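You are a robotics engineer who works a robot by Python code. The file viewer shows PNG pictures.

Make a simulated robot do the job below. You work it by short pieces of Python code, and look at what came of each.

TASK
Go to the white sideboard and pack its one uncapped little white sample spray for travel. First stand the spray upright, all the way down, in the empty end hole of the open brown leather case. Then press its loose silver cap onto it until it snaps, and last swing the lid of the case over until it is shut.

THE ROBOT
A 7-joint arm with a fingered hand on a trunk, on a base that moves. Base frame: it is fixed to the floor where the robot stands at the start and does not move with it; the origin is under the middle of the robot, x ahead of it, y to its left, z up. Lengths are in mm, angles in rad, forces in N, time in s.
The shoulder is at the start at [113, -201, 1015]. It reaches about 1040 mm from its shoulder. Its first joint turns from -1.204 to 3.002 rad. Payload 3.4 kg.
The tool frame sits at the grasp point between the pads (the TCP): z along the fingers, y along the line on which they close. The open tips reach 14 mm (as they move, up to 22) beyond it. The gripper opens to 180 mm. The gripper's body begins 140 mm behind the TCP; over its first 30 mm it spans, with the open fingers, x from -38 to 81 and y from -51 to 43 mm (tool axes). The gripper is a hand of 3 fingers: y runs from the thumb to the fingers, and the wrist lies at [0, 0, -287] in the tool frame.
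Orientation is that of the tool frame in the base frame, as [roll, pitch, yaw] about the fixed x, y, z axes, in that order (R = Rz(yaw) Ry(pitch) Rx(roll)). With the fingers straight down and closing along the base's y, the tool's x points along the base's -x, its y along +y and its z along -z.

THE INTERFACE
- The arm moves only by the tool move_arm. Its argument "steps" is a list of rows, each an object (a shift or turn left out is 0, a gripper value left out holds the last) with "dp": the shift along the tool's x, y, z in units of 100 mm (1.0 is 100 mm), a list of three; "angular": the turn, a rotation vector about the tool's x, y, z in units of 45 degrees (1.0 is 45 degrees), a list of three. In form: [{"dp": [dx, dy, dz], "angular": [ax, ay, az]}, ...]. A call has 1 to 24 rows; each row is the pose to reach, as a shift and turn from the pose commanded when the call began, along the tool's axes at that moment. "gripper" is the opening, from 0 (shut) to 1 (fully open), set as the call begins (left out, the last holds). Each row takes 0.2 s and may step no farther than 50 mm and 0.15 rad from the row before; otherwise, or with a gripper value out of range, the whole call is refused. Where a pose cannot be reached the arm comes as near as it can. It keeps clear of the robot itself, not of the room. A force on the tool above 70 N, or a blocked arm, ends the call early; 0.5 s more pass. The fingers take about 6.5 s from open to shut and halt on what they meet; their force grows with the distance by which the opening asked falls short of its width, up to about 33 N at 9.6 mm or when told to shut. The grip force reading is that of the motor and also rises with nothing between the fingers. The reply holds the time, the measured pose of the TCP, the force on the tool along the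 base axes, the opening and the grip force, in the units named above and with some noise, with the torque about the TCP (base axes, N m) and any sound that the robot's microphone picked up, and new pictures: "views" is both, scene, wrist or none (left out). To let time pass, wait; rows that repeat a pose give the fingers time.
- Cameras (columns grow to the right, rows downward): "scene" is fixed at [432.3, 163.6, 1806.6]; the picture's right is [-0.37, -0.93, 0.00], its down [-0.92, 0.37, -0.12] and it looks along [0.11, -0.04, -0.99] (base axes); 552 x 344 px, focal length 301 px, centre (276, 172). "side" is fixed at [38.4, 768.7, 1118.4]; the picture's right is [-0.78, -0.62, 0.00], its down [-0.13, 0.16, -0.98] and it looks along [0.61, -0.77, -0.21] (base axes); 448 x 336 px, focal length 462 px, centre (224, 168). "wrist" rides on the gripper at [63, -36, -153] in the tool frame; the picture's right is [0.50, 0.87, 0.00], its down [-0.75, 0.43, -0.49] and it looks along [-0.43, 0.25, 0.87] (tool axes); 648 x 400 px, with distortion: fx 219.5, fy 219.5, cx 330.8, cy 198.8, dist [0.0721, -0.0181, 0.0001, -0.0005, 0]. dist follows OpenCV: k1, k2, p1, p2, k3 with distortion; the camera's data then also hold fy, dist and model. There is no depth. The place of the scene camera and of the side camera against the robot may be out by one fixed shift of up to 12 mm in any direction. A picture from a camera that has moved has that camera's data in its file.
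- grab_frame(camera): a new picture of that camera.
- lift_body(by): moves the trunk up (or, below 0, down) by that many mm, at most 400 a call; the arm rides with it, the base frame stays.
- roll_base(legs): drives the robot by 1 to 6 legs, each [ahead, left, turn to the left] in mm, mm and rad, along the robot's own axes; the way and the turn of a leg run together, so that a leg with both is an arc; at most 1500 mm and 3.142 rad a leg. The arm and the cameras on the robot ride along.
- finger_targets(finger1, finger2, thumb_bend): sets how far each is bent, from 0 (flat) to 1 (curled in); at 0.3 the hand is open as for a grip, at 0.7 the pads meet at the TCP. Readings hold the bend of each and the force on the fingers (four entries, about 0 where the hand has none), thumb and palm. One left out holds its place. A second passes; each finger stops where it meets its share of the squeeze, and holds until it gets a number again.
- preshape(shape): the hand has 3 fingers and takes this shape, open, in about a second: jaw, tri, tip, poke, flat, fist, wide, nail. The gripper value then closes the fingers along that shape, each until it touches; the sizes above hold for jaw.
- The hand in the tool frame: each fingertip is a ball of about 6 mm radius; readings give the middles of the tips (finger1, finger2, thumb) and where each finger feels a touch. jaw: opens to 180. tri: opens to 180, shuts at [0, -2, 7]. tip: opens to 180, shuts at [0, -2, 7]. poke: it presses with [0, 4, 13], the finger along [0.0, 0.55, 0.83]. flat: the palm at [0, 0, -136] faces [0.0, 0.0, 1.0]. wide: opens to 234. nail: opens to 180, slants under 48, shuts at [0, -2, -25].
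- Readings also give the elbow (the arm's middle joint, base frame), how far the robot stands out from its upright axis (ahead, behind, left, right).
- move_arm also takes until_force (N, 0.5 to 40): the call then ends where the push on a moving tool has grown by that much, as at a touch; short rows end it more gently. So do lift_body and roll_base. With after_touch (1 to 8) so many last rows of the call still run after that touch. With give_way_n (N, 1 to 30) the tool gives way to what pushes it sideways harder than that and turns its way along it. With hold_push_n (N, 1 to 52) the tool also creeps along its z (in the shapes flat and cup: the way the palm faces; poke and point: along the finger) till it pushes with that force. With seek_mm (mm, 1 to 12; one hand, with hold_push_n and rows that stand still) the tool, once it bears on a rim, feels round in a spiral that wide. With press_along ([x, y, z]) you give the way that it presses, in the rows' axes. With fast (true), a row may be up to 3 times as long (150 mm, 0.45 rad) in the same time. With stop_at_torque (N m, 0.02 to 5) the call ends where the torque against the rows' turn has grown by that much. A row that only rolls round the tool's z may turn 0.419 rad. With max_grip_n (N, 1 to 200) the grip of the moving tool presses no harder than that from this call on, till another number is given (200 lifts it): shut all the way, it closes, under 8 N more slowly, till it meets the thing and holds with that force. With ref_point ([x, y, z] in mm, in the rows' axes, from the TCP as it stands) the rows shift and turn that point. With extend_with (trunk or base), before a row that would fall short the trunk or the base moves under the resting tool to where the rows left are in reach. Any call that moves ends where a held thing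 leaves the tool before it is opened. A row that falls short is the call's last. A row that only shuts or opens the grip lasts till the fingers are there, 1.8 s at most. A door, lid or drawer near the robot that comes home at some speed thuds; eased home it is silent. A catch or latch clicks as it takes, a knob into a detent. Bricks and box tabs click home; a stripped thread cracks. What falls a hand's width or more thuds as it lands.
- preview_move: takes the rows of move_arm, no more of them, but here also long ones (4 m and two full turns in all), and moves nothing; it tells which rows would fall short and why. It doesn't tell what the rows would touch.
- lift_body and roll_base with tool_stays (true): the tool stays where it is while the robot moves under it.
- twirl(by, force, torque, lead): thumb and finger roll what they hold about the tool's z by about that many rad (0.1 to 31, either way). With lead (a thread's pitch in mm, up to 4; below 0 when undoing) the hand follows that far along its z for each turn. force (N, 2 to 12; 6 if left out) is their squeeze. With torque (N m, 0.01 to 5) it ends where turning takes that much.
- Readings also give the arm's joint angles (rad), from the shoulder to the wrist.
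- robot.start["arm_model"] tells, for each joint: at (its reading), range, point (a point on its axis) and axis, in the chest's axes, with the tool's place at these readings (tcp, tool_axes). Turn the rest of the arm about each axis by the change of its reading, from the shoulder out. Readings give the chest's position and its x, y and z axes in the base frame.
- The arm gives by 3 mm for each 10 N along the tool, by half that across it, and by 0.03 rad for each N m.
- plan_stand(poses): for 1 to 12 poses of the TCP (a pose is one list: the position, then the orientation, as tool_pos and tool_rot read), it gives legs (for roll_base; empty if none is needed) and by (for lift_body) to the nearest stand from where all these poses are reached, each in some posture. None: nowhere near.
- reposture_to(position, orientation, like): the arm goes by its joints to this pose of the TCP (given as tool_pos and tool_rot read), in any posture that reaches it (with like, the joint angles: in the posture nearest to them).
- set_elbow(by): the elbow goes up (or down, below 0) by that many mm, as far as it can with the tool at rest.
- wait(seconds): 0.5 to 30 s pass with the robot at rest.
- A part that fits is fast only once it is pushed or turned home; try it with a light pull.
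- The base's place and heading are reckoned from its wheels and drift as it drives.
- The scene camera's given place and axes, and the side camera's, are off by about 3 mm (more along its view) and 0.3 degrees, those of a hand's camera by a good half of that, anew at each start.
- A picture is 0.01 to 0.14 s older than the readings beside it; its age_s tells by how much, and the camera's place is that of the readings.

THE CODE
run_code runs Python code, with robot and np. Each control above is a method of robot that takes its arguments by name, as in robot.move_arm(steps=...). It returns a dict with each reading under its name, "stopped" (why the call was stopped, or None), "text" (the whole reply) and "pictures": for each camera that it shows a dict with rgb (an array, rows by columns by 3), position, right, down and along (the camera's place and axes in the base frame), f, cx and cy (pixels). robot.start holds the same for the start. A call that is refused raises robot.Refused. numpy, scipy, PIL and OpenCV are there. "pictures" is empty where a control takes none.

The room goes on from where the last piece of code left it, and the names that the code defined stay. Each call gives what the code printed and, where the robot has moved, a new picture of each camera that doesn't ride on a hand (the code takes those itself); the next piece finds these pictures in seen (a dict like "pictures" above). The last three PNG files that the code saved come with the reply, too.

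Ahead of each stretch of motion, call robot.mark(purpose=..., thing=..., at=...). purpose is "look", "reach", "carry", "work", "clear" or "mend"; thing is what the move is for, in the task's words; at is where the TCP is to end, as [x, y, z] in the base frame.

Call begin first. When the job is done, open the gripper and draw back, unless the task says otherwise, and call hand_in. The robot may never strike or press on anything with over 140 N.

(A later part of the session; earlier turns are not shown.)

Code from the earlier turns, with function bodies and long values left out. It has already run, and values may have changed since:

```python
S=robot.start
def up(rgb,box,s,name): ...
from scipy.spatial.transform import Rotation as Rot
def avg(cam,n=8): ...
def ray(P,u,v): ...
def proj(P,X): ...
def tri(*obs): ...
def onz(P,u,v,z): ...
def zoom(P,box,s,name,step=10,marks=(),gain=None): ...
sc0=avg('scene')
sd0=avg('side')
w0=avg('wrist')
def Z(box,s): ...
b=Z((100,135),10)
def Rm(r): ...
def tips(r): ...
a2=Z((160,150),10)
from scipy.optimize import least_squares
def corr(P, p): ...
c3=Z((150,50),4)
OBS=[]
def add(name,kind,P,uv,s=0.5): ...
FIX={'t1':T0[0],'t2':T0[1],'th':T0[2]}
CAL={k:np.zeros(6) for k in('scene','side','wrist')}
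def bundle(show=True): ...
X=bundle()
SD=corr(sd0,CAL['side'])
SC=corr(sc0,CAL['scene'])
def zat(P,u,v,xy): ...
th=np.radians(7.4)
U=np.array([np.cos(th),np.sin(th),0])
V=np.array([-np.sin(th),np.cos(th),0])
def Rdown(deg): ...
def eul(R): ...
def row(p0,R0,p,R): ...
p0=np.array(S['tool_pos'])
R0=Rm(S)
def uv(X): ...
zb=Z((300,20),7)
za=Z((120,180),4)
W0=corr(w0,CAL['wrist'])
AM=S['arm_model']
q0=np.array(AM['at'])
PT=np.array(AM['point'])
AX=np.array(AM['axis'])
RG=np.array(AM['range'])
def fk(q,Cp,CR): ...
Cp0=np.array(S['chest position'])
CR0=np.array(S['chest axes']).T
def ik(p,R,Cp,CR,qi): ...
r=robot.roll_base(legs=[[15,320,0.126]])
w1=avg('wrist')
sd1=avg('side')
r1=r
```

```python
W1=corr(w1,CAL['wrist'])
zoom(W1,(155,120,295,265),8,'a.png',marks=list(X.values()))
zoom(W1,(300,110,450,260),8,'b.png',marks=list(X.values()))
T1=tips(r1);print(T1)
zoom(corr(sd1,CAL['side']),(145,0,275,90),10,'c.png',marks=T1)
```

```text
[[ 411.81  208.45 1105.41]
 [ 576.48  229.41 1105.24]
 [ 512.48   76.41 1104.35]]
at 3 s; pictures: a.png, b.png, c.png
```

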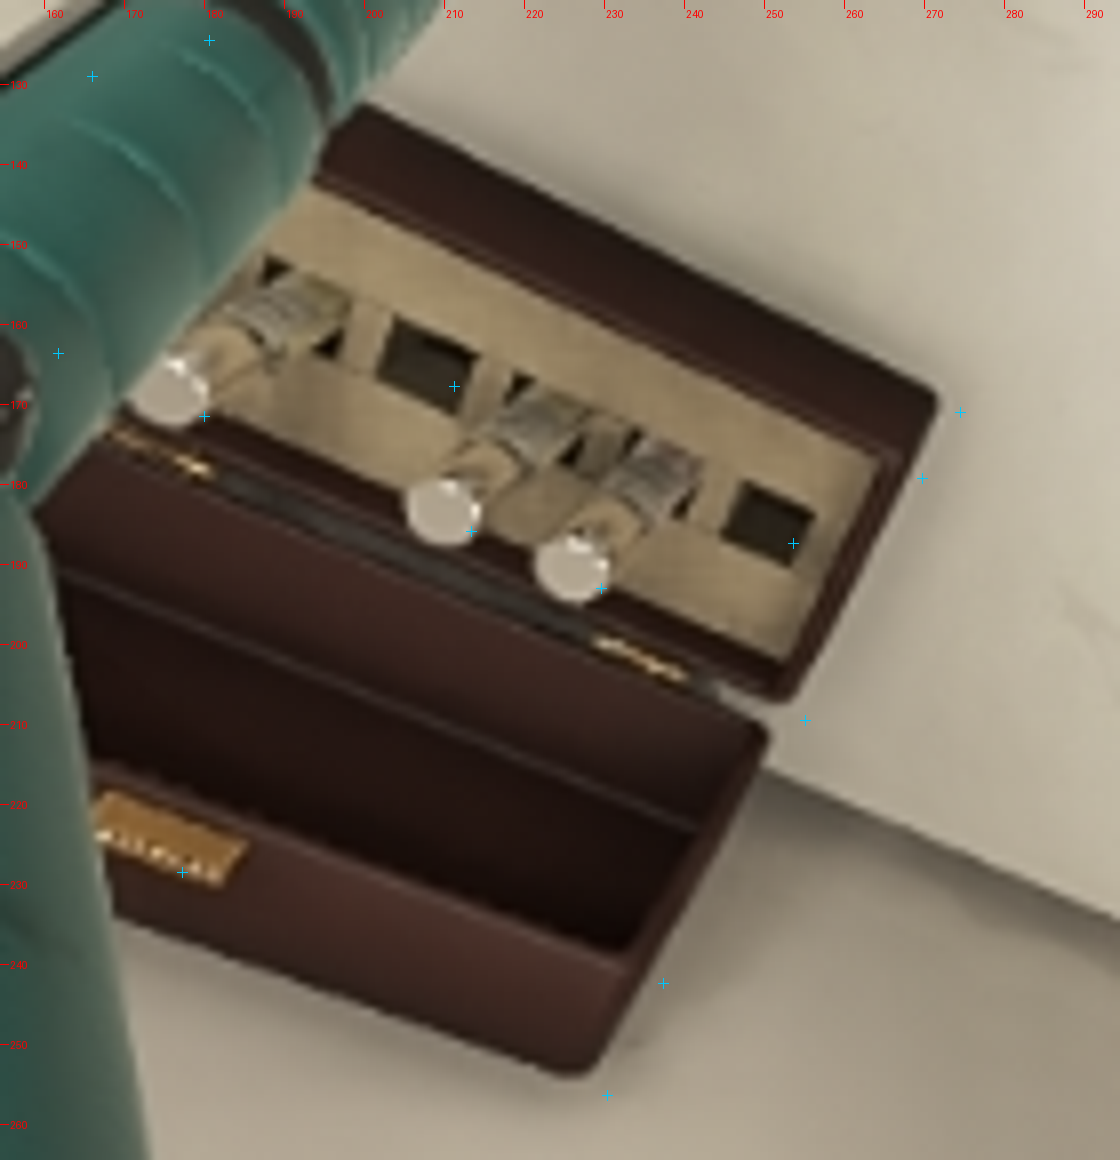

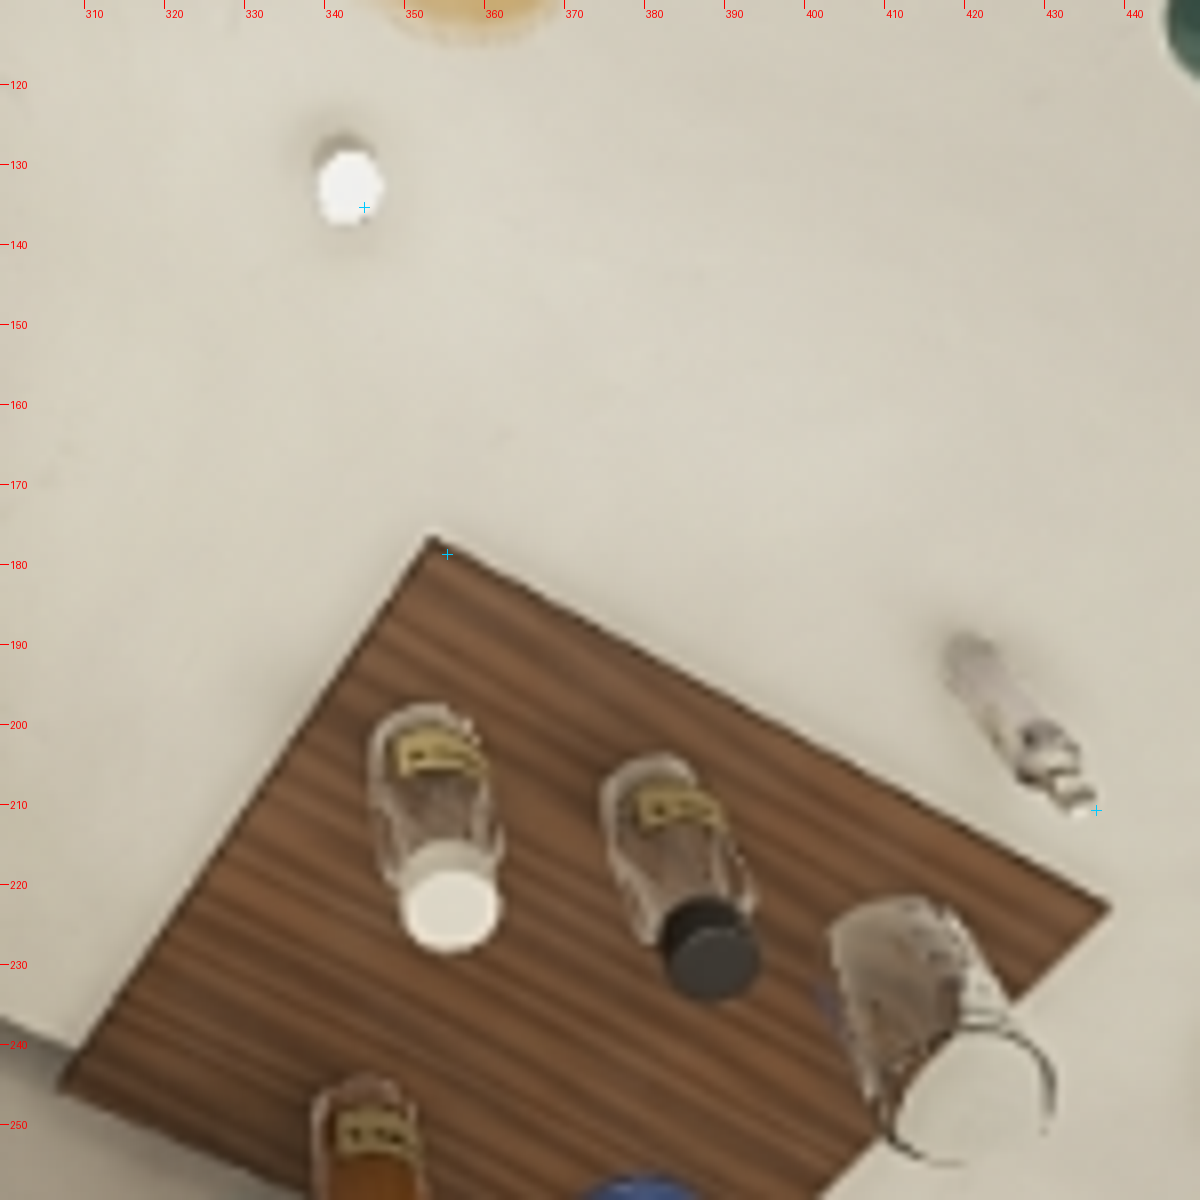

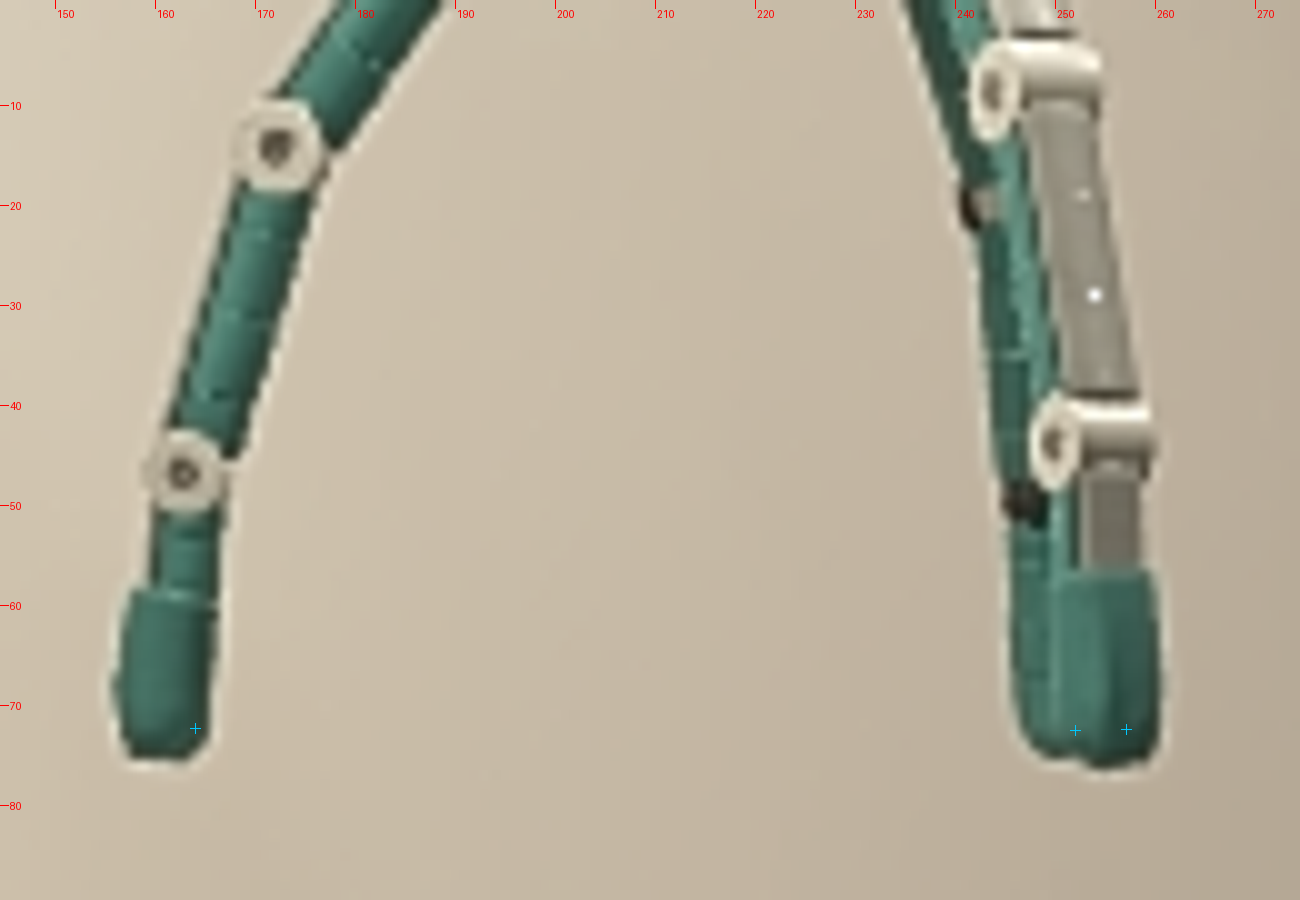

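```python
a4=Z((155,120),8);b4=Z((300,110),8);c4=Z((145,0),10)
for n,p in {'FL bottom':(942,395),'FL top':(903,462),'BL top':(788,708),'cap2':(572,569),'cap3':(443,513),'cap5':(170,392),'hole1':(768,524),'hole4':(428,366),'lid topL':(585,1083),'lid rimL':(645,970)}.items(): add(n,'wrist',w1,a4(*p),.4 if n[:3] in('cap','hol') else .8)
add('cap top','wrist',w1,b4(350,188));add('tray FR','wrist',w1,b4(432,538));add('spray top','wrist',w1,b4(1078,803))
add('wb','wrist',w1,b4(450,910));add('bb','wrist',w1,b4(714,962));add('wb','scene',sc0,a2(366,172));add('bb','scene',sc0,a2(192,342));add('wb','side',sd0,(94,213),1);add('bb','side',sd0,(67,227.5),1)
add('tab BR','wrist',w1,(93,148.5),1)
FIX.update({'u1':T1[0],'u2':T1[1]});add('u2','side',sd0,c4(162,720));add('u1','side',sd0,c4(1108,724))
OLD={id(sc0),id(sd0),id(w0)}
def gx(g,X): return Rot.from_rotvec([0,0,g[2]]).apply(X-np.array([0,310,0]))+[g[0],310+g[1],0]
def gP(g,P):
    Q=dict(P);R=Rot.from_rotvec([0,0,g[2]]).as_matrix();Q['position']=gx(g,P['position'])
    for k in('right','down','along'):Q[k]=R@P[k]
    return Q
G=np.zeros(3);PC={}
def bundle(show=True):
    global G,SD,SC
    names=sorted({o[0] for o in OBS if o[0] not in FIX})
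    X0=[tri(*[(o[2],*o[3]) for o in OBS if o[0]==n])[0] for n in names]
    pri={'scene':[7,7,8,.006,.006,.006],'side':[7,7,8,.006,.006,.006],'wrist':[1.5,1.5,2,.004,.004,.003]}
    ks=list(CAL);wid=sorted({id(o[2]) for o in OBS if o[1]=='wrist'});n0=21+6*len(wid)
    def f(x):
        c={k:x[6*i:6*i+6] for i,k in enumerate(ks)};g=x[18:21];pc=dict(zip(wid,x[21:n0].reshape(-1,6)))
        X=dict(zip(names,x[n0:].reshape(-1,3)));X.update({k:(gx(g,v) if k[0]=='t' else v) for k,v in FIX.items()})
        r=[c[k]/pri[k] for k in ks]+[g/[6,6,.01]]+[v/np.array([.4,.4,.4,.001,.001,.001]) for v in pc.values()];cache={}
        for n,k,P,uv_,s in OBS:
            if id(P) not in cache:
                Q=corr(P,c[k]+pc.get(id(P),0));cache[id(P)]=gP(g,Q) if id(P) in OLD else Q
            r.append((proj(cache[id(P)],X[n])-uv_)/s)
        return np.concatenate(r)
    sol=least_squares(f,np.r_[np.zeros(n0),np.ravel(X0)],x_scale='jac')
    cov=np.linalg.inv(sol.jac.T@sol.jac);sd=np.sqrt(np.diag(cov))
    for i,k in enumerate(ks):
        CAL[k]=sol.x[6*i:6*i+6];print(k,CAL[k][:3],np.degrees(CAL[k][3:]),sd[6*i:6*i+3])
    G=sol.x[18:21];print('G',G[:2],np.degrees(G[2]))
    SD=gP(G,corr(sd0,CAL['side']));SC=gP(G,corr(sc0,CAL['scene']))
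    X=dict(zip(names,sol.x[n0:].reshape(-1,3)))
    res=sol.fun[n0:].reshape(-1,2)
    for i,n in enumerate(names):
        if show is True or n in show: print(n,X[n],sd[n0+3*i:n0+3+3*i],round(max(np.abs(res[j]).max() for j,o in enumerate(OBS) if o[0]==n),1))
    print('rms',np.sqrt(np.mean(res**2)))
    return X
X=bundle()
def side(n=6): Q=dict(SD);Q['rgb']=avg('side',n)['rgb'];return Q
def scene(n=6): Q=dict(SC);Q['rgb']=avg('scene',n)['rgb'];return Q
# path helper: smooth path through waypoints, eased
def path(p0,R0,wps,R1=None,step=35,ang=0.12,rfrac=1.0,smooth=3):
    P=np.array([p0]+list(wps),float)
    for _ in range(smooth):
        if len(P)>2:
            Q=[P[0]]
            for i in range(len(P)-1):
                if i>0:Q.append(.75*P[i]+.25*P[i+1])
                if i<len(P)-2:Q.append(.25*P[i]+.75*P[i+1])
            P=np.array(Q+[P[-1]])
    L=np.r_[0,np.cumsum(np.linalg.norm(np.diff(P,axis=0),axis=1))]
    rv=np.zeros(3) if R1 is None else Rot.from_matrix(R0.T@R1).as_rotvec()
    n=int(min(24,max(2,np.ceil(1.3*max(L[-1]/step,np.linalg.norm(rv)/ang/rfrac)))))
    out=[]
    for t in np.linspace(0,1,n+1)[1:]:
        s=.4*t+.6*(3*t*t-2*t**3)
        p=np.array([np.interp(s*L[-1],L,P[:,k]) for k in range(3)])
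        out.append((p,R0@Rot.from_rotvec(rv*min(1,s/rfrac)).as_matrix()))
    return out
def brief(r):
    print('stopped',r['stopped'],'t',r.get('time'),'pos',r['tool_pos'],'rot',r['tool_rot'],'F',r['force'],'T',r['ft_torque'],'w',r['width'],'ff',r['finger_force'],r['finger forces'],'tips',r['fingertips'],'q',r['joint angles'])
    ex={k:v for k,v in r.items() if k not in S}
    if ex:print(ex)
last=r1
def rows_to(wps,R1=None,**k):
    p0=np.array(last['tool_pos']);R0=Rm(last)
    return [row(p0,R0,p,R) for p,R in path(p0,R0,wps,R1,**k)]
def mv(rows,**k):
    global last
    last=robot.move_arm(steps=rows,**k);brief(last);return last
sp=X['spray top']
rows=rows_to([[sp[0],sp[1],1010],[sp[0],sp[1],915]],Rdown(66),step=22)
print(len(rows),robot.preview_move(steps=rows)['text'])
```

```text
scene [4.35 3.   7.71] [-0.25  0.16 -0.11] [3.53 3.18 3.14]
side [ 6.    8.85 10.46] [-0.1   0.38  0.02] [2.94 1.93 3.83]
wrist [-0.57 -0.35  2.7 ] [-0.07  0.03  0.08] [1.29 1.18 1.24]
G [-0.48 -2.75] -0.24795556794594165
BL top [753.23 146.54 846.88] [2.04 1.72 1.82] 0.8
FL bottom [668.72 135.99 802.83] [1.85 1.69 1.86] 0.5
FL top [669.11 136.09 846.54] [1.78 1.64 1.69] 0.7
FR bottom [692.86 -57.93 802.36] [2.12 2.17 1.97] 1.1
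FR top [693.19 -58.69 844.99] [2.29 2.49 2.01] 0.2
bb [599.04 400.54 888.76] [1.77 1.62 1.85] 0.3
cap top [509.1  209.1  824.87] [1.44 1.48 1.59] 0.5
cap2 [717.52  87.85 888.16] [1.83 1.65 1.61] 0.6
cap3 [720.93  58.46 888.55] [1.85 1.72 1.61] 0.3
cap5 [728.99   0.55 887.06] [1.92 1.89 1.64] 0.5
cap6 [732.24 -28.02 887.51] [2.05 2.05 1.7 ] 0.2
clasp [792.35  52.45 946.6 ] [2.07 1.91 1.59] 0.3
hole1 [713.7  117.29 833.99] [2.13 1.68 2.48] 0.6
hole4 [724.41  29.59 833.64] [1.96 1.86 1.83] 0.3
lid rimL [774.1  149.76 934.32] [1.98 1.66 1.56] 0.9
lid rimR [796.7  -44.89 935.35] [2.42 2.43 1.9 ] 0.9
lid topL [822.62 154.99 927.49] [2.17 1.74 1.67] 0.7
lid topR [846.32 -38.45 927.44] [2.83 2.36 2.54] 0.0
spray top [510.09 445.23 877.61] [1.64 1.61 1.52] 0.6
tab BR [ 848.16 -168.75  802.8 ] [2.9  2.77 3.12] 0.6
tab FR [ 406.91 -224.18  800.07] [2.34 2.52 2.62] 0.2
tray FR [573.59 292.2  805.99] [1.63 1.49 1.75] 0.7
wb [628.04 333.82 888.5 ] [1.78 1.54 1.95] 0.4
rms 0.363541886444642
22 every row is in reach
fingertips at the last pose, as now bent (base frame): [[431.0, 390.0, 908.0], [499.0, 542.0, 908.0], [597.0, 407.0, 909.0]]
at 3 s; pictures: scene, side
```

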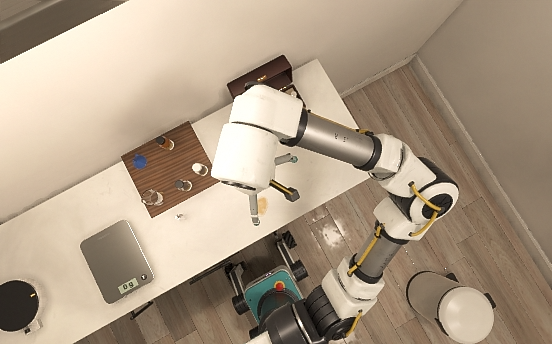

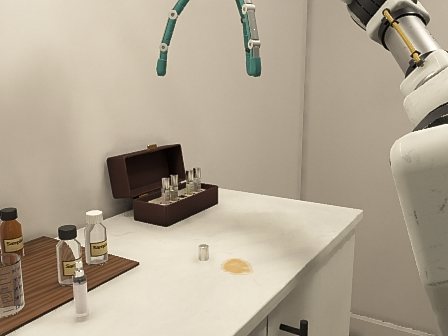

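```python
YAW=64
robot.mark(purpose='reach',thing='uncapped white sample spray',at=[510,445,860])
r=mv(rows_to([[sp[0],sp[1],1010],[sp[0],sp[1],910]],Rdown(YAW),step=22),gripper=0.23)
r2=r;w2=avg('wrist');W2=corr(w2,CAL['wrist']);s2=side()
zoom(W2,(0,0,648,400),2,'a.png',step=50,marks=list(X.values()))
zoom(W2,(280,120,380,230),10,'b.png',marks=[sp,[sp[0],sp[1],801]]+list(tips(r)))
zoom(s2,(0,60,160,330),4,'c.png',marks=[sp]+list(tips(r)))
```

```text
stopped None t 8.5 pos [510.1, 447.5, 910.4] rot [-3.142, -0.003, -2.026] F [-0.3, 0.4, 0.2] T [0.0, -0.04, 0.0] w 39.5 ff 0.1 [0.0, 0.0, 0.0, 0.1, 0.0, 0.0] tips [[23.3, 12.5, 7.0], [-23.0, 13.3, 6.9], [-0.2, -27.8, 7.4]] q [2.367, 0.278, -1.707, 1.574, -1.119, 1.578, 1.845]
{"joints allow a turn about the tool's z of": [1.571, -4.887]}
at 8 s; pictures: scene, side, a.png, b.png, c.png
```

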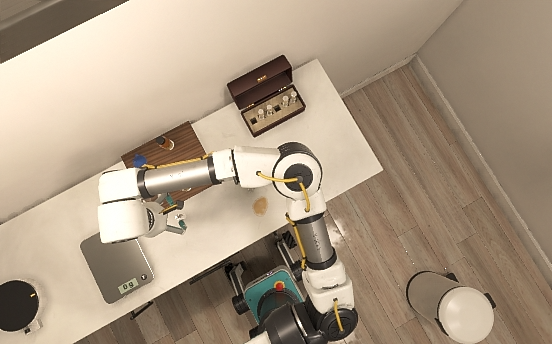

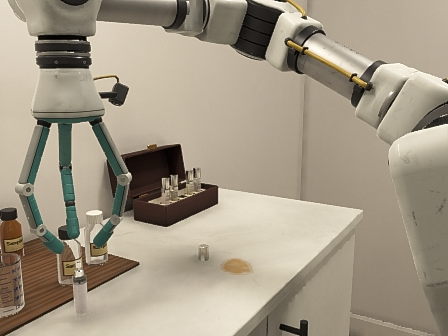

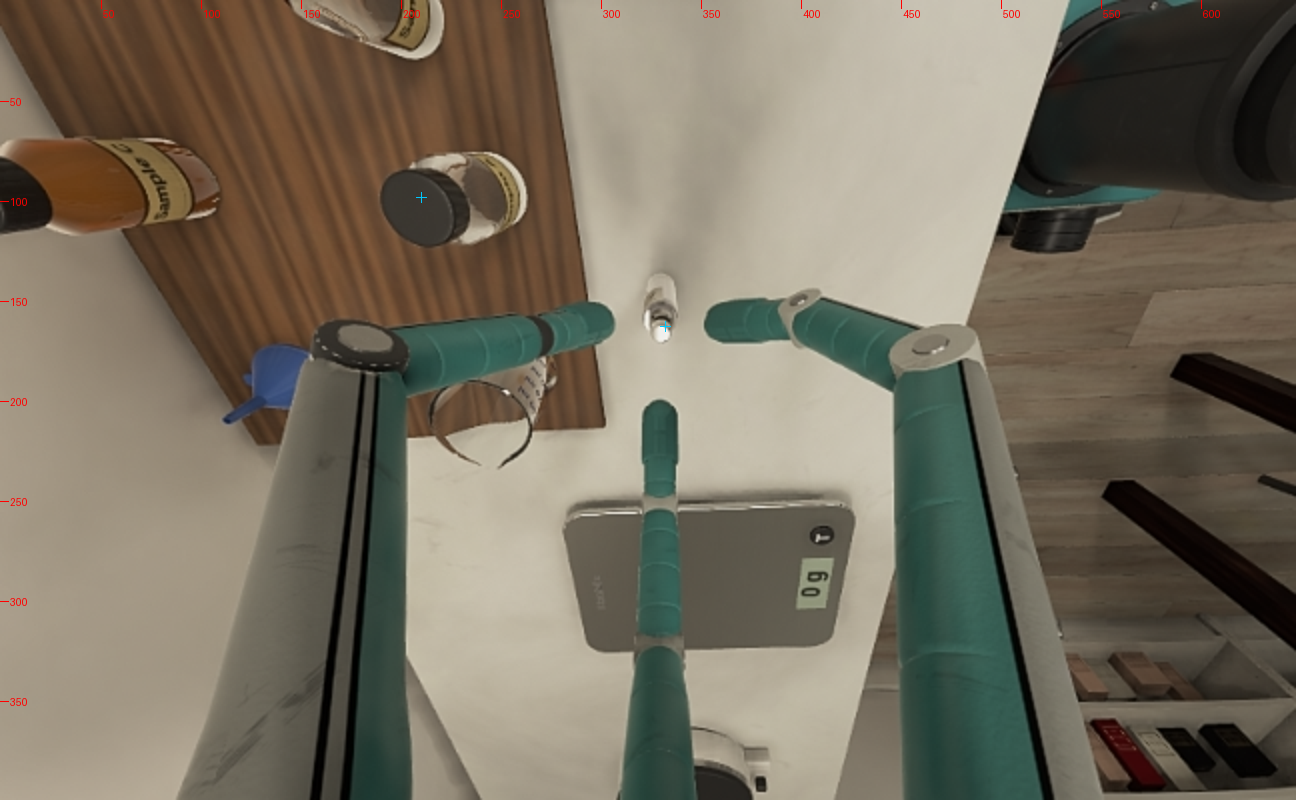

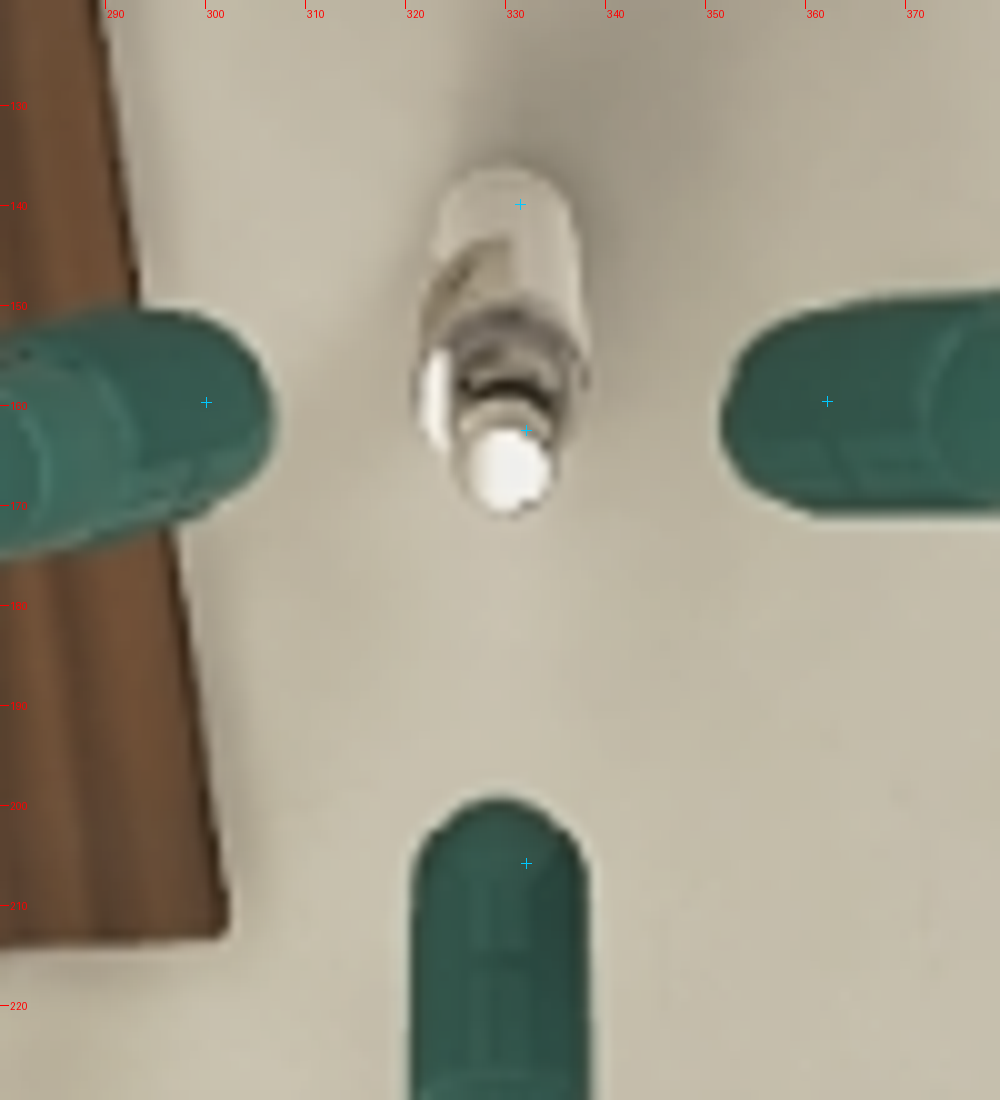

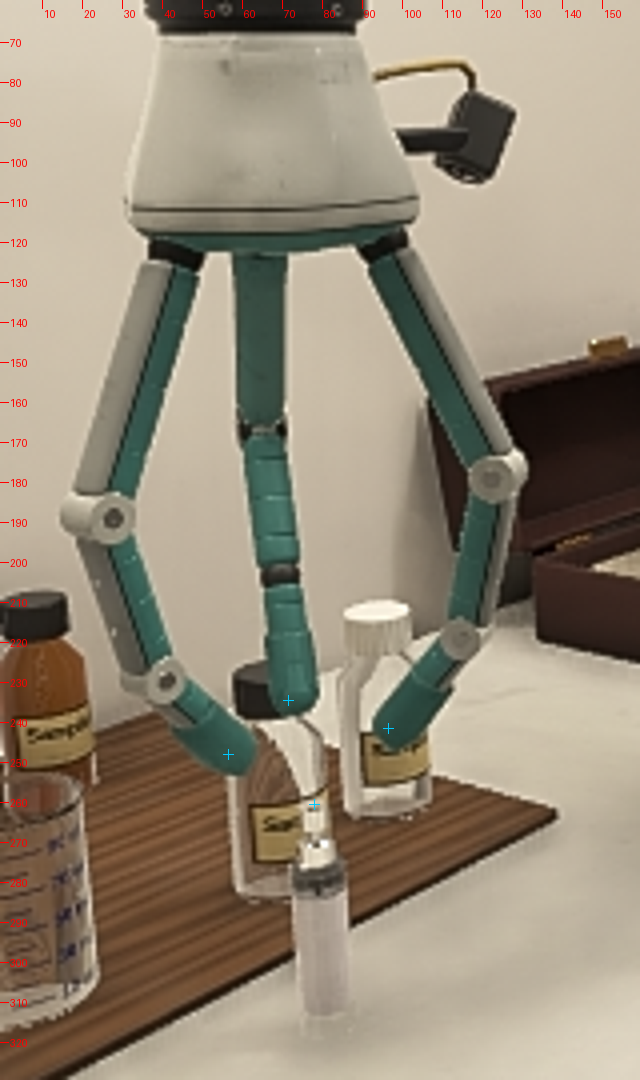

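```python
for i in range(4):
    P=robot.grab_frame(camera='wrist')['pictures']['wrist'];print(P['position'],np.round(P['along'],4).tolist(),P['age_s'])
def cam_in_tool(P,r):
    R=Rm(r);return R.T@(P['position']-r['tool_pos']),R.T@np.array([P['right'],P['down'],P['along']]).T
for P,rr in[(S['pictures']['wrist'],S),(w0,S),(w1,r1),(w2,r2)]:
    t,A=cam_in_tool(P,rr);print(t,np.round(A.T,4).tolist())
print(r2['text'])
zoom(W2,(170,60,320,240),6,'a.png')
zoom(sc0,(110,110,230,230),9,'b.png')
```

```text
[ 516.   377.3 1064.4] [-0.0359, 0.4882, -0.872] 0.015
[ 516.   377.3 1064.4] [-0.0359, 0.4882, -0.872] 0.015
[ 516.   377.3 1064.4] [-0.0359, 0.4882, -0.872] 0.015
[ 516.   377.3 1064.4] [-0.0359, 0.4882, -0.872] 0.015
[  62.43  -35.25 -153.15] [[0.4998, 0.8662, -0.0001], [-0.7533, 0.4347, -0.4937], [-0.4276, 0.2468, 0.8696]]
[  62.43  -35.25 -153.15] [[0.4998, 0.8662, -0.0001], [-0.7533, 0.4347, -0.4937], [-0.4276, 0.2468, 0.8696]]
[  63.37  -35.31 -153.83] [[0.4975, 0.8674, 0.002], [-0.7548, 0.4339, -0.4919], [-0.4276, 0.2431, 0.8706]]
[  60.92  -36.1  -153.83] [[0.5007, 0.8656, -0.0005], [-0.754, 0.4358, -0.4916], [-0.4253, 0.2465, 0.8708]]
time: 8.5
tool_pos: [510.1, 447.5, 910.4]
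tool_rot: [-3.142, -0.003, -2.026]
force: [-0.3, 0.4, 0.2]
ft_torque: [0.0, -0.04, 0.0]
width: 39.5
finger_force: 0.1
shape: jaw
bend: [0.61, 0.61, 0.61]
finger forces: [0.0, 0.0, 0.0, 0.1, 0.0, 0.0]
fingertips: [[23.3, 12.5, 7.0], [-23.0, 13.3, 6.9], [-0.2, -27.8, 7.4]]
joint angles: [2.367, 0.278, -1.707, 1.574, -1.119, 1.578, 1.845]
elbow: [474.9, 94.2, 1184.7]
joints allow a turn about the tool's z of: [1.571, -4.887]
trunk travel left (down, up): [-127.0, 415.0]
robot x, y, heading: [-6.6, 310.1, 0.118]
stands out: [637.0, 261.0, 256.0, 348.0]
chest position: [93.4, 321.3, 1020.3]
chest axes: [[0.9408, 0.1184, -0.3177], [-0.1241, 0.9923, 0.0022], [0.3155, 0.0373, 0.9482]]
at 8 s; pictures: a.png, b.png
```

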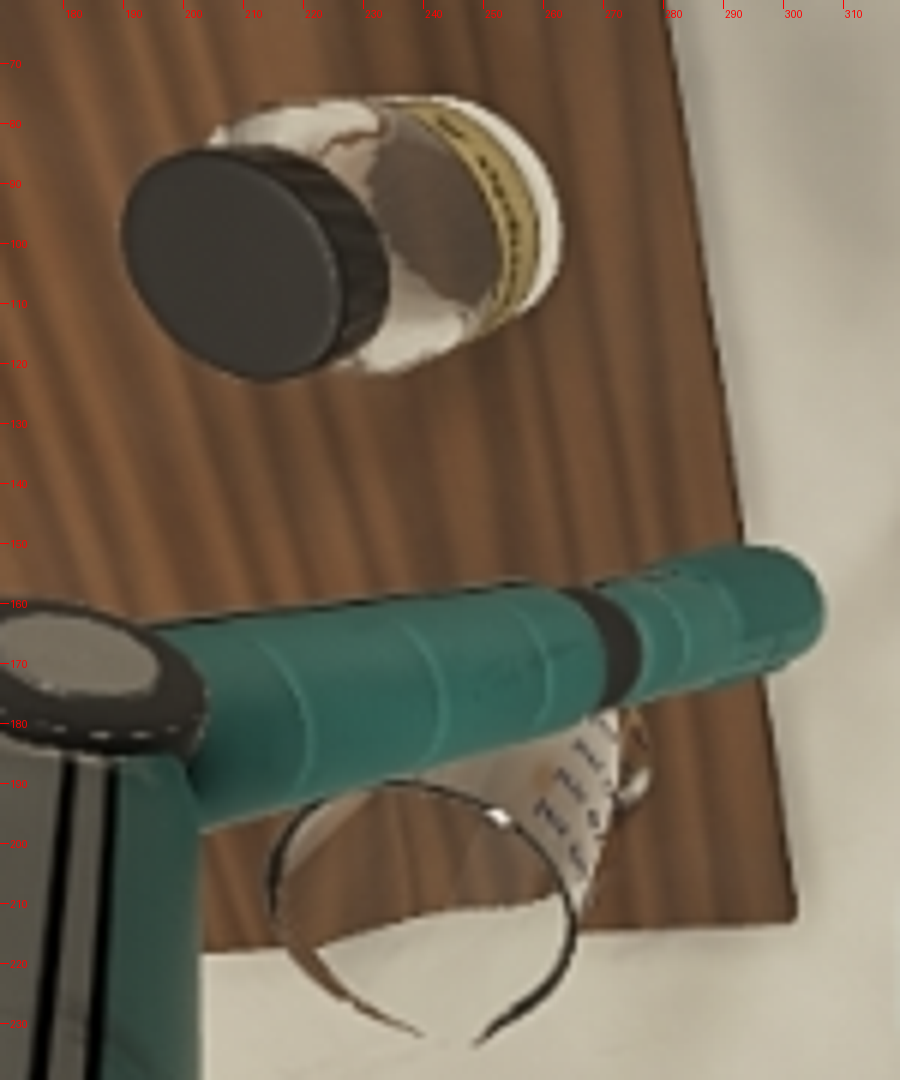

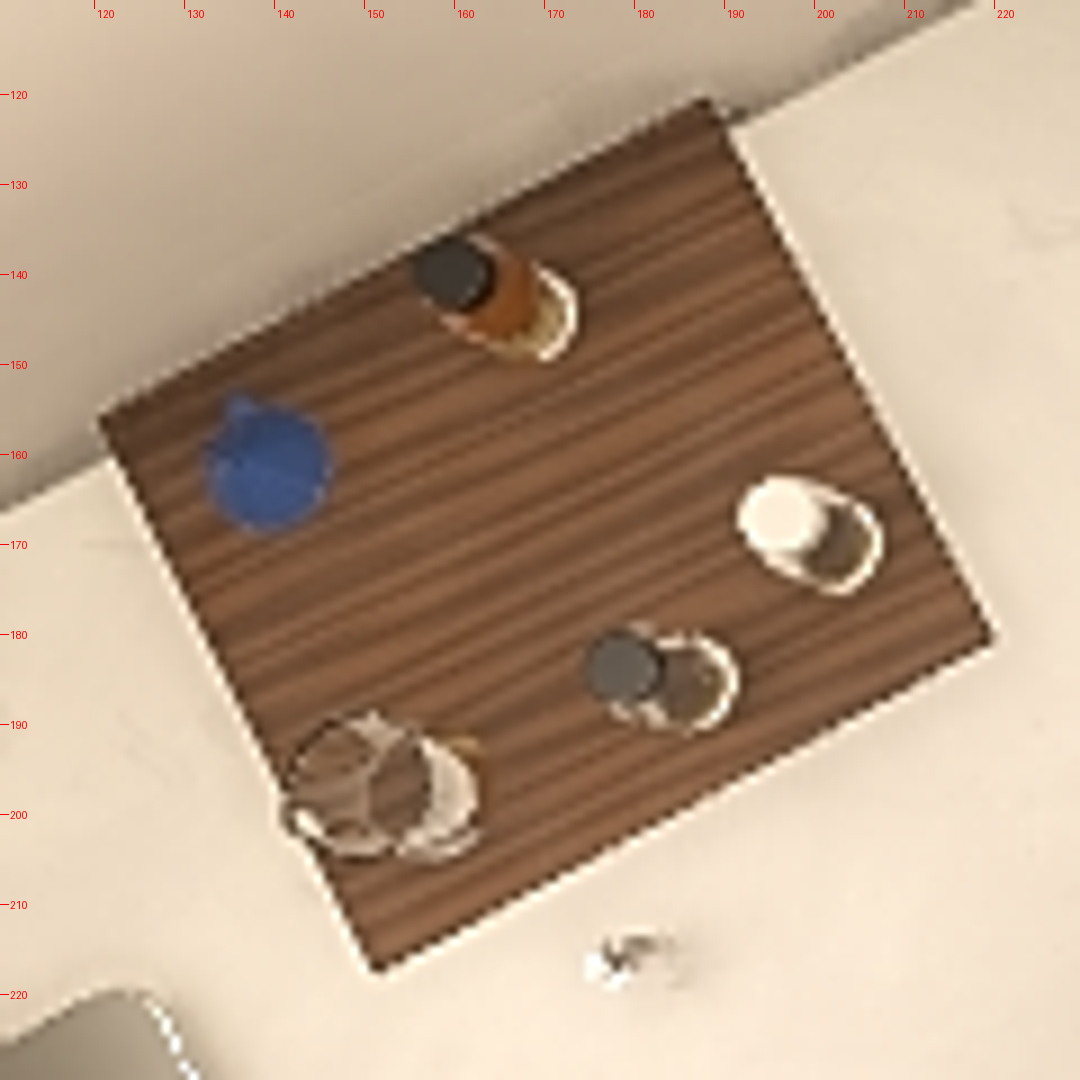

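```python
zoom(s2,(35,205,125,330),9,'a.png')
CT=np.array([62.6,-36.0,-153.4]);CA=np.array([[.5,.866,0],[-.754,.4353,-.492],[-.4261,.246,.8706]]).T
Uu,_,Vt=np.linalg.svd(CA);CA=Uu@Vt
# stations: name -> (reading, wrist picture)
ST={0:(S,w0),1:(r1,w1),2:(r2,w2)}
wmap={id(w0):0,id(w1):1}
O2=[] # (point name, cam, station, uv, sigma); names 'tip0..2' are fingertips, '@..' ride with the tool
for n,k,P,uv_,s in OBS:
    if n in FIX: O2.append(('tip%d'%{'1':0,'2':1,'h':2}[n[1]],k,0 if n[0]=='t' else 1,uv_,s))
    else: O2.append((n,k,wmap.get(id(P)),uv_,s))
def ob(n,k,st,uv_,s=.5): O2.append((n,k,st,np.array(uv_,float),s))
b5=Z((280,120),10);a6=Z((170,60),6);b6=Z((110,110),9)
ob('tip0','wrist',2,b5(810,413),1);ob('tip2','wrist',2,b5(186,413),1);ob('tip1','wrist',2,b5(500,876),1)
ob('spray top','wrist',2,b5(506,470),.4);ob('bb','wrist',2,a6(235,264),.6)
ob('tray FL','wrist',2,a6(798,920));ob('tray FL','wrist',1,b4(1114,908));ob('tray FL','scene',None,b6(373,974))
ob('tray BR','wrist',1,b4(55,1087));ob('tray BR','scene',None,b6(706,96))
def mkcam(p,R,c=np.zeros(6)):
    A=R@CA;B=A@Rot.from_rotvec(c[3:]).as_matrix()
    return dict(position=p+R@CT+A@c[:3],right=B[:,0],down=B[:,1],along=B[:,2],f=w0['f'],fy=w0['fy'],cx=w0['cx'],cy=w0['cy'],dist=w0['dist'])
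def meanpose(r,P):
    A=np.array([P['right'],P['down'],P['along']]).T
    R=Rot.from_matrix([Rm(r),A@CA.T]).mean().as_matrix()
    return (np.array(r['tool_pos'])+P['position']-R@CT)/2,R
POSE={};XT={}
def bundle2(show=()):
    global G,SD,SC,X
    names=sorted({o[0] for o in O2 if not o[0].startswith('tip')});sts=sorted(ST)
    M={k:meanpose(*ST[k]) for k in sts}
    def init(n):
        if n in X: return X[n]
        if n[0]=='@': return np.array([0,0,10.])
        return tri(*[({'scene':SC,'side':SD}.get(o[1]) or mkcam(*M[o[2]]),*o[3]) for o in O2 if o[0]==n])[0]
    pri=np.r_[7,7,8,.006,.006,.006,7,7,8,.006,.006,.006,1.5,1.5,2,.004,.004,.003,6,6,.01,np.tile([.6,.6,.6,.0015,.0015,.0015],len(sts))]
    n0=len(pri)
    def un(x):
        g=x[18:21];po={}
        for i,k in enumerate(sts):
            d=x[21+6*i:27+6*i];p,R=M[k][0]+d[:3],Rot.from_rotvec(d[3:]).as_matrix()@M[k][1]
            if k==0:p,R=gx(g,p),Rot.from_rotvec([0,0,g[2]]).as_matrix()@R
            po[k]=(p,R)
        return po,{'scene':gP(g,corr(sc0,x[:6])),'side':gP(g,corr(sd0,x[6:12]))},{k:mkcam(*po[k],x[12:18]) for k in sts},dict(zip(names,x[n0:].reshape(-1,3)))
    def f(x):
        po,C,W,Y=un(x);r=[x[:n0]/pri]
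        for n,k,st,uv_,s in O2:
            if n.startswith('tip'):Q=po[st][0]+po[st][1]@np.array(ST[st][0]['fingertips'][int(n[3])])
            elif n[0]=='@':Q=po[st][0]+po[st][1]@Y[n]
            else:Q=Y[n]
            r.append((proj(W[st] if k=='wrist' else C[k],Q)-uv_)/s)
        return np.concatenate(r)
    sol=least_squares(f,np.r_[np.zeros(n0),np.ravel([init(n) for n in names])],x_scale='jac')
    sd=np.sqrt(np.diag(np.linalg.pinv(sol.jac.T@sol.jac)))
    po,C,W,X=un(sol.x);POSE.update(po);SC,SD=C['scene'],C['side'];CAL['wrist']=sol.x[12:18]
    print('wrist',sol.x[12:15],np.degrees(sol.x[15:18]))
    res=sol.fun[n0:].reshape(-1,2)
    for k in sts[-2:]:print('station',k,po[k][0],'tilt',np.round(po[k][1][:2,2],4).tolist())
    for i,n in enumerate(names):
        if n in show: print(n,X[n],sd[n0+3*i:n0+3+3*i])
    print('rms',np.sqrt(np.mean(res**2)),[(o[:3],res[j].round(1).tolist()) for j,o in enumerate(O2) if np.abs(res[j]).max()>1.5])
def wcam(k): Q=mkcam(*(POSE[k] if k in POSE else meanpose(*ST[k])),CAL['wrist']);Q['rgb']=ST[k][1]['rgb'];return Q
bundle2(['spray top','tray FL','tray FR','FL bottom','hole1','cap top'])
print(onz(wcam(2),*b5(503,230),801))
print(onz(SC,*b6(360,785),875),onz(wcam(2),*a6(420,915),875))
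```

```text
wrist [ 0.35 -0.28  2.39] [-0.16  0.03  0.12]
station 1 [ 500.04  171.95 1112.48] tilt [-0.001, 0.002]
station 2 [510.3  447.88 910.53] tilt [-0.0019, -0.0027]
FL bottom [668.81 138.01 802.88] [1.48 1.28 1.72]
cap top [508.96 211.13 824.98] [1.03 0.99 1.46]
hole1 [713.87 119.28 834.05] [1.81 1.27 2.4 ]
spray top [510.12 447.8  878.23] [0.74 0.88 1.44]
tray FL [542.23 546.13 806.73] [1.21 3.54 5.22]
tray FR [573.54 294.38 806.23] [1.13 1.01 1.61]
rms 0.39332288148636935 [(('tip1', 'side', 1), [1.6, 0.7])]
[510.52 447.71 801.  ]
[597.48 503.04 875.  ] [597.17 503.56 875.  ]
at 8 s; pictures: a.png
```

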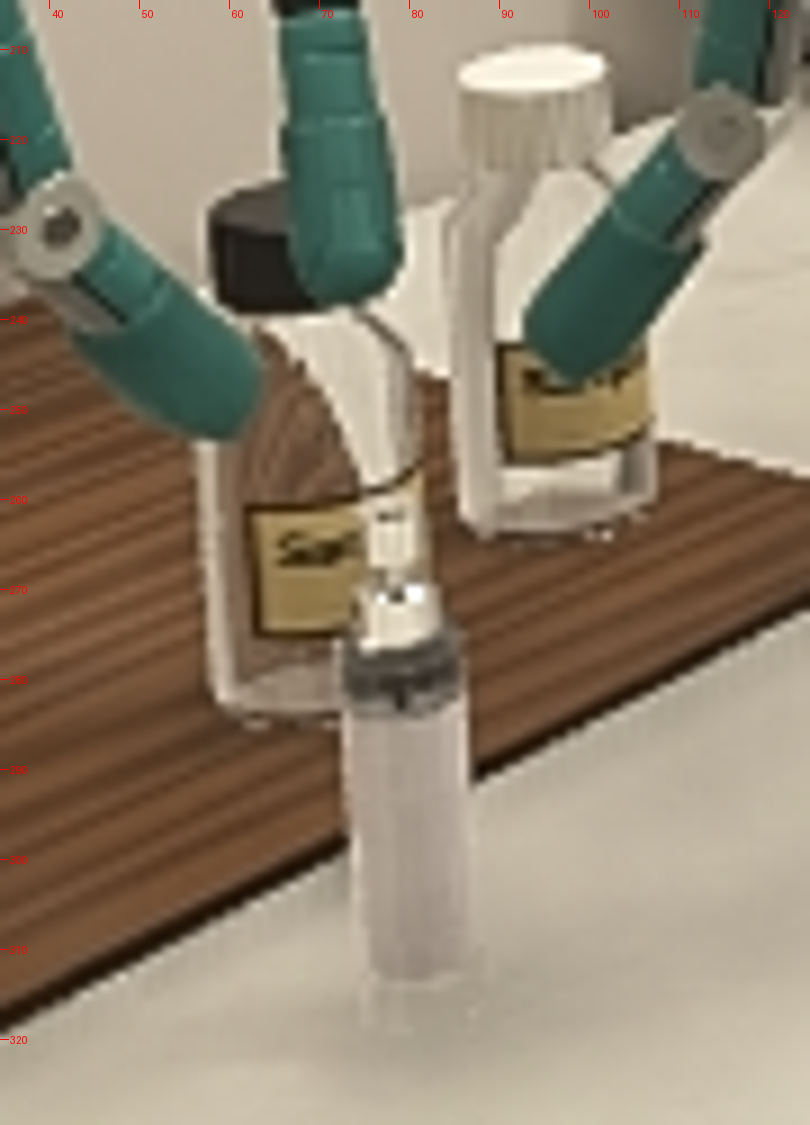

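```python
a7=Z((35,205),9)
ob('tip1','side',2,a7(216,392),.7);ob('tip2','side',2,a7(345,260),.7);ob('tip0','side',2,a7(570,333),.7)
bundle2(['spray top','tray FR','FL bottom','FL top','hole1','cap top','cap2'])
sp=X['spray top']
for n,p in dict(top=(392,500),collar=(396,583),shoulder=(400,635),dark=(403,690),bottom=(420,1015)).items(): print(n,zat(SD,*a7(*p),sp))
print('neighbour cap lower edge',zat(SD,*b(657,541),X['cap2']),zat(SD,*b(657,430),X['cap2']))
```

```text
wrist [ 0.32 -0.22  2.45] [-0.15  0.02  0.13]
station 1 [ 500.05  171.97 1112.45] tilt [-0.0011, 0.002]
station 2 [510.29 447.85 910.57] tilt [-0.0018, -0.0027]
FL bottom [668.92 137.95 802.47] [1.44 1.27 1.42]
FL top [669.29 138.   846.3 ] [1.38 1.23 1.31]
cap top [508.99 211.15 824.62] [1.01 0.98 1.11]
cap2 [717.79  89.63 887.97] [1.44 1.21 1.31]
hole1 [714.01 119.2  833.67] [1.77 1.26 2.24]
spray top [510.17 447.98 877.87] [0.72 0.73 0.91]
tray FR [573.65 294.46 805.81] [1.08 0.98 1.19]
rms 0.4029966136497176 [(('tip1', 'side', 1), [1.7, 0.6])]
top [510.03 447.76 878.6 ]
collar [510.17 447.97 866.4 ]
shoulder [510.14 447.93 858.68]
dark [510.21 448.03 850.49]
bottom [510.65 448.7  801.11]
neighbour cap lower edge [717.85  89.69 863.2 ] [717.4   89.23 887.27]
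at 8 s; pictures: none, as the robot has not moved
```

```python
def rel(d,n=None,step=15,R1=None):
    R0=Rm(last);d=np.array(d,float)
    n=n or int(max(1,np.ceil(1.3*np.linalg.norm(d)/step)))
    rv=np.zeros(3) if R1 is None else Rot.from_matrix(R0.T@R1).as_rotvec()
    out=[]
    for t in np.linspace(0,1,n+1)[1:]:
        s=.4*t+.6*(3*t*t-2*t**3);out.append({'dp':(R0.T@d*s/100).tolist(),'angular':(rv*s/(np.pi/4)).tolist()})
    return out
STILL={'dp':[0,0,0]}
r=mv(rel([0.1,0.2,-52],step=12),gripper=0.16)
r=mv([STILL],gripper=0.0,max_grip_n=14)
def station(r=None):
    k=max(ST)+1;ST[k]=(r or last,avg('wrist',6));return k
k=station();s3=side()
zoom(wcam(k),(280,130,380,230),10,'b.png',marks=list(tips(r)))
zoom(s3,(35,225,125,330),9,'c.png')
```

```text
stopped None t 10.2 pos [508.4, 447.4, 857.6] rot [-3.142, -0.003, -2.026] F [0.2, -0.5, 0.2] T [-0.01, -0.02, 0.04] w 28.3 ff 0.0 [0.0, 0.0, 0.0, 0.1, 0.0, 0.1] tips [[17.6, 9.5, 7.2], [-17.0, 9.9, 6.6], [0.1, -20.8, 7.1]] q [2.3, 0.283, -1.745, 1.632, -1.183, 1.503, 1.88]
{"joints allow a turn about the tool's z of": [1.571, -4.887]}
stopped None t 11.5 pos [508.6, 447.0, 857.5] rot [-3.142, -0.003, -2.026] F [0.2, -0.2, 0.8] T [-0.01, -0.03, 0.0] w 14.3 ff 10.0 [8.9, 9.3, 0.0, 0.1, 9.2, 0.1] tips [[9.6, 5.6, 5.6], [-10.5, 6.0, 6.4], [-0.1, -11.3, 6.0]] q [2.3, 0.283, -1.745, 1.632, -1.183, 1.503, 1.88]
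{'mean force': [0.16, 0.18, 0.21], 'touch': [[6.9, 3.8, 6.5], [-7.6, 4.4, 7.2], [-0.5, -8.2, 6.3]], "joints allow a turn about the tool's z of": [1.571, -4.887]}
at 12 s; pictures: scene, side, b.png, c.png
```

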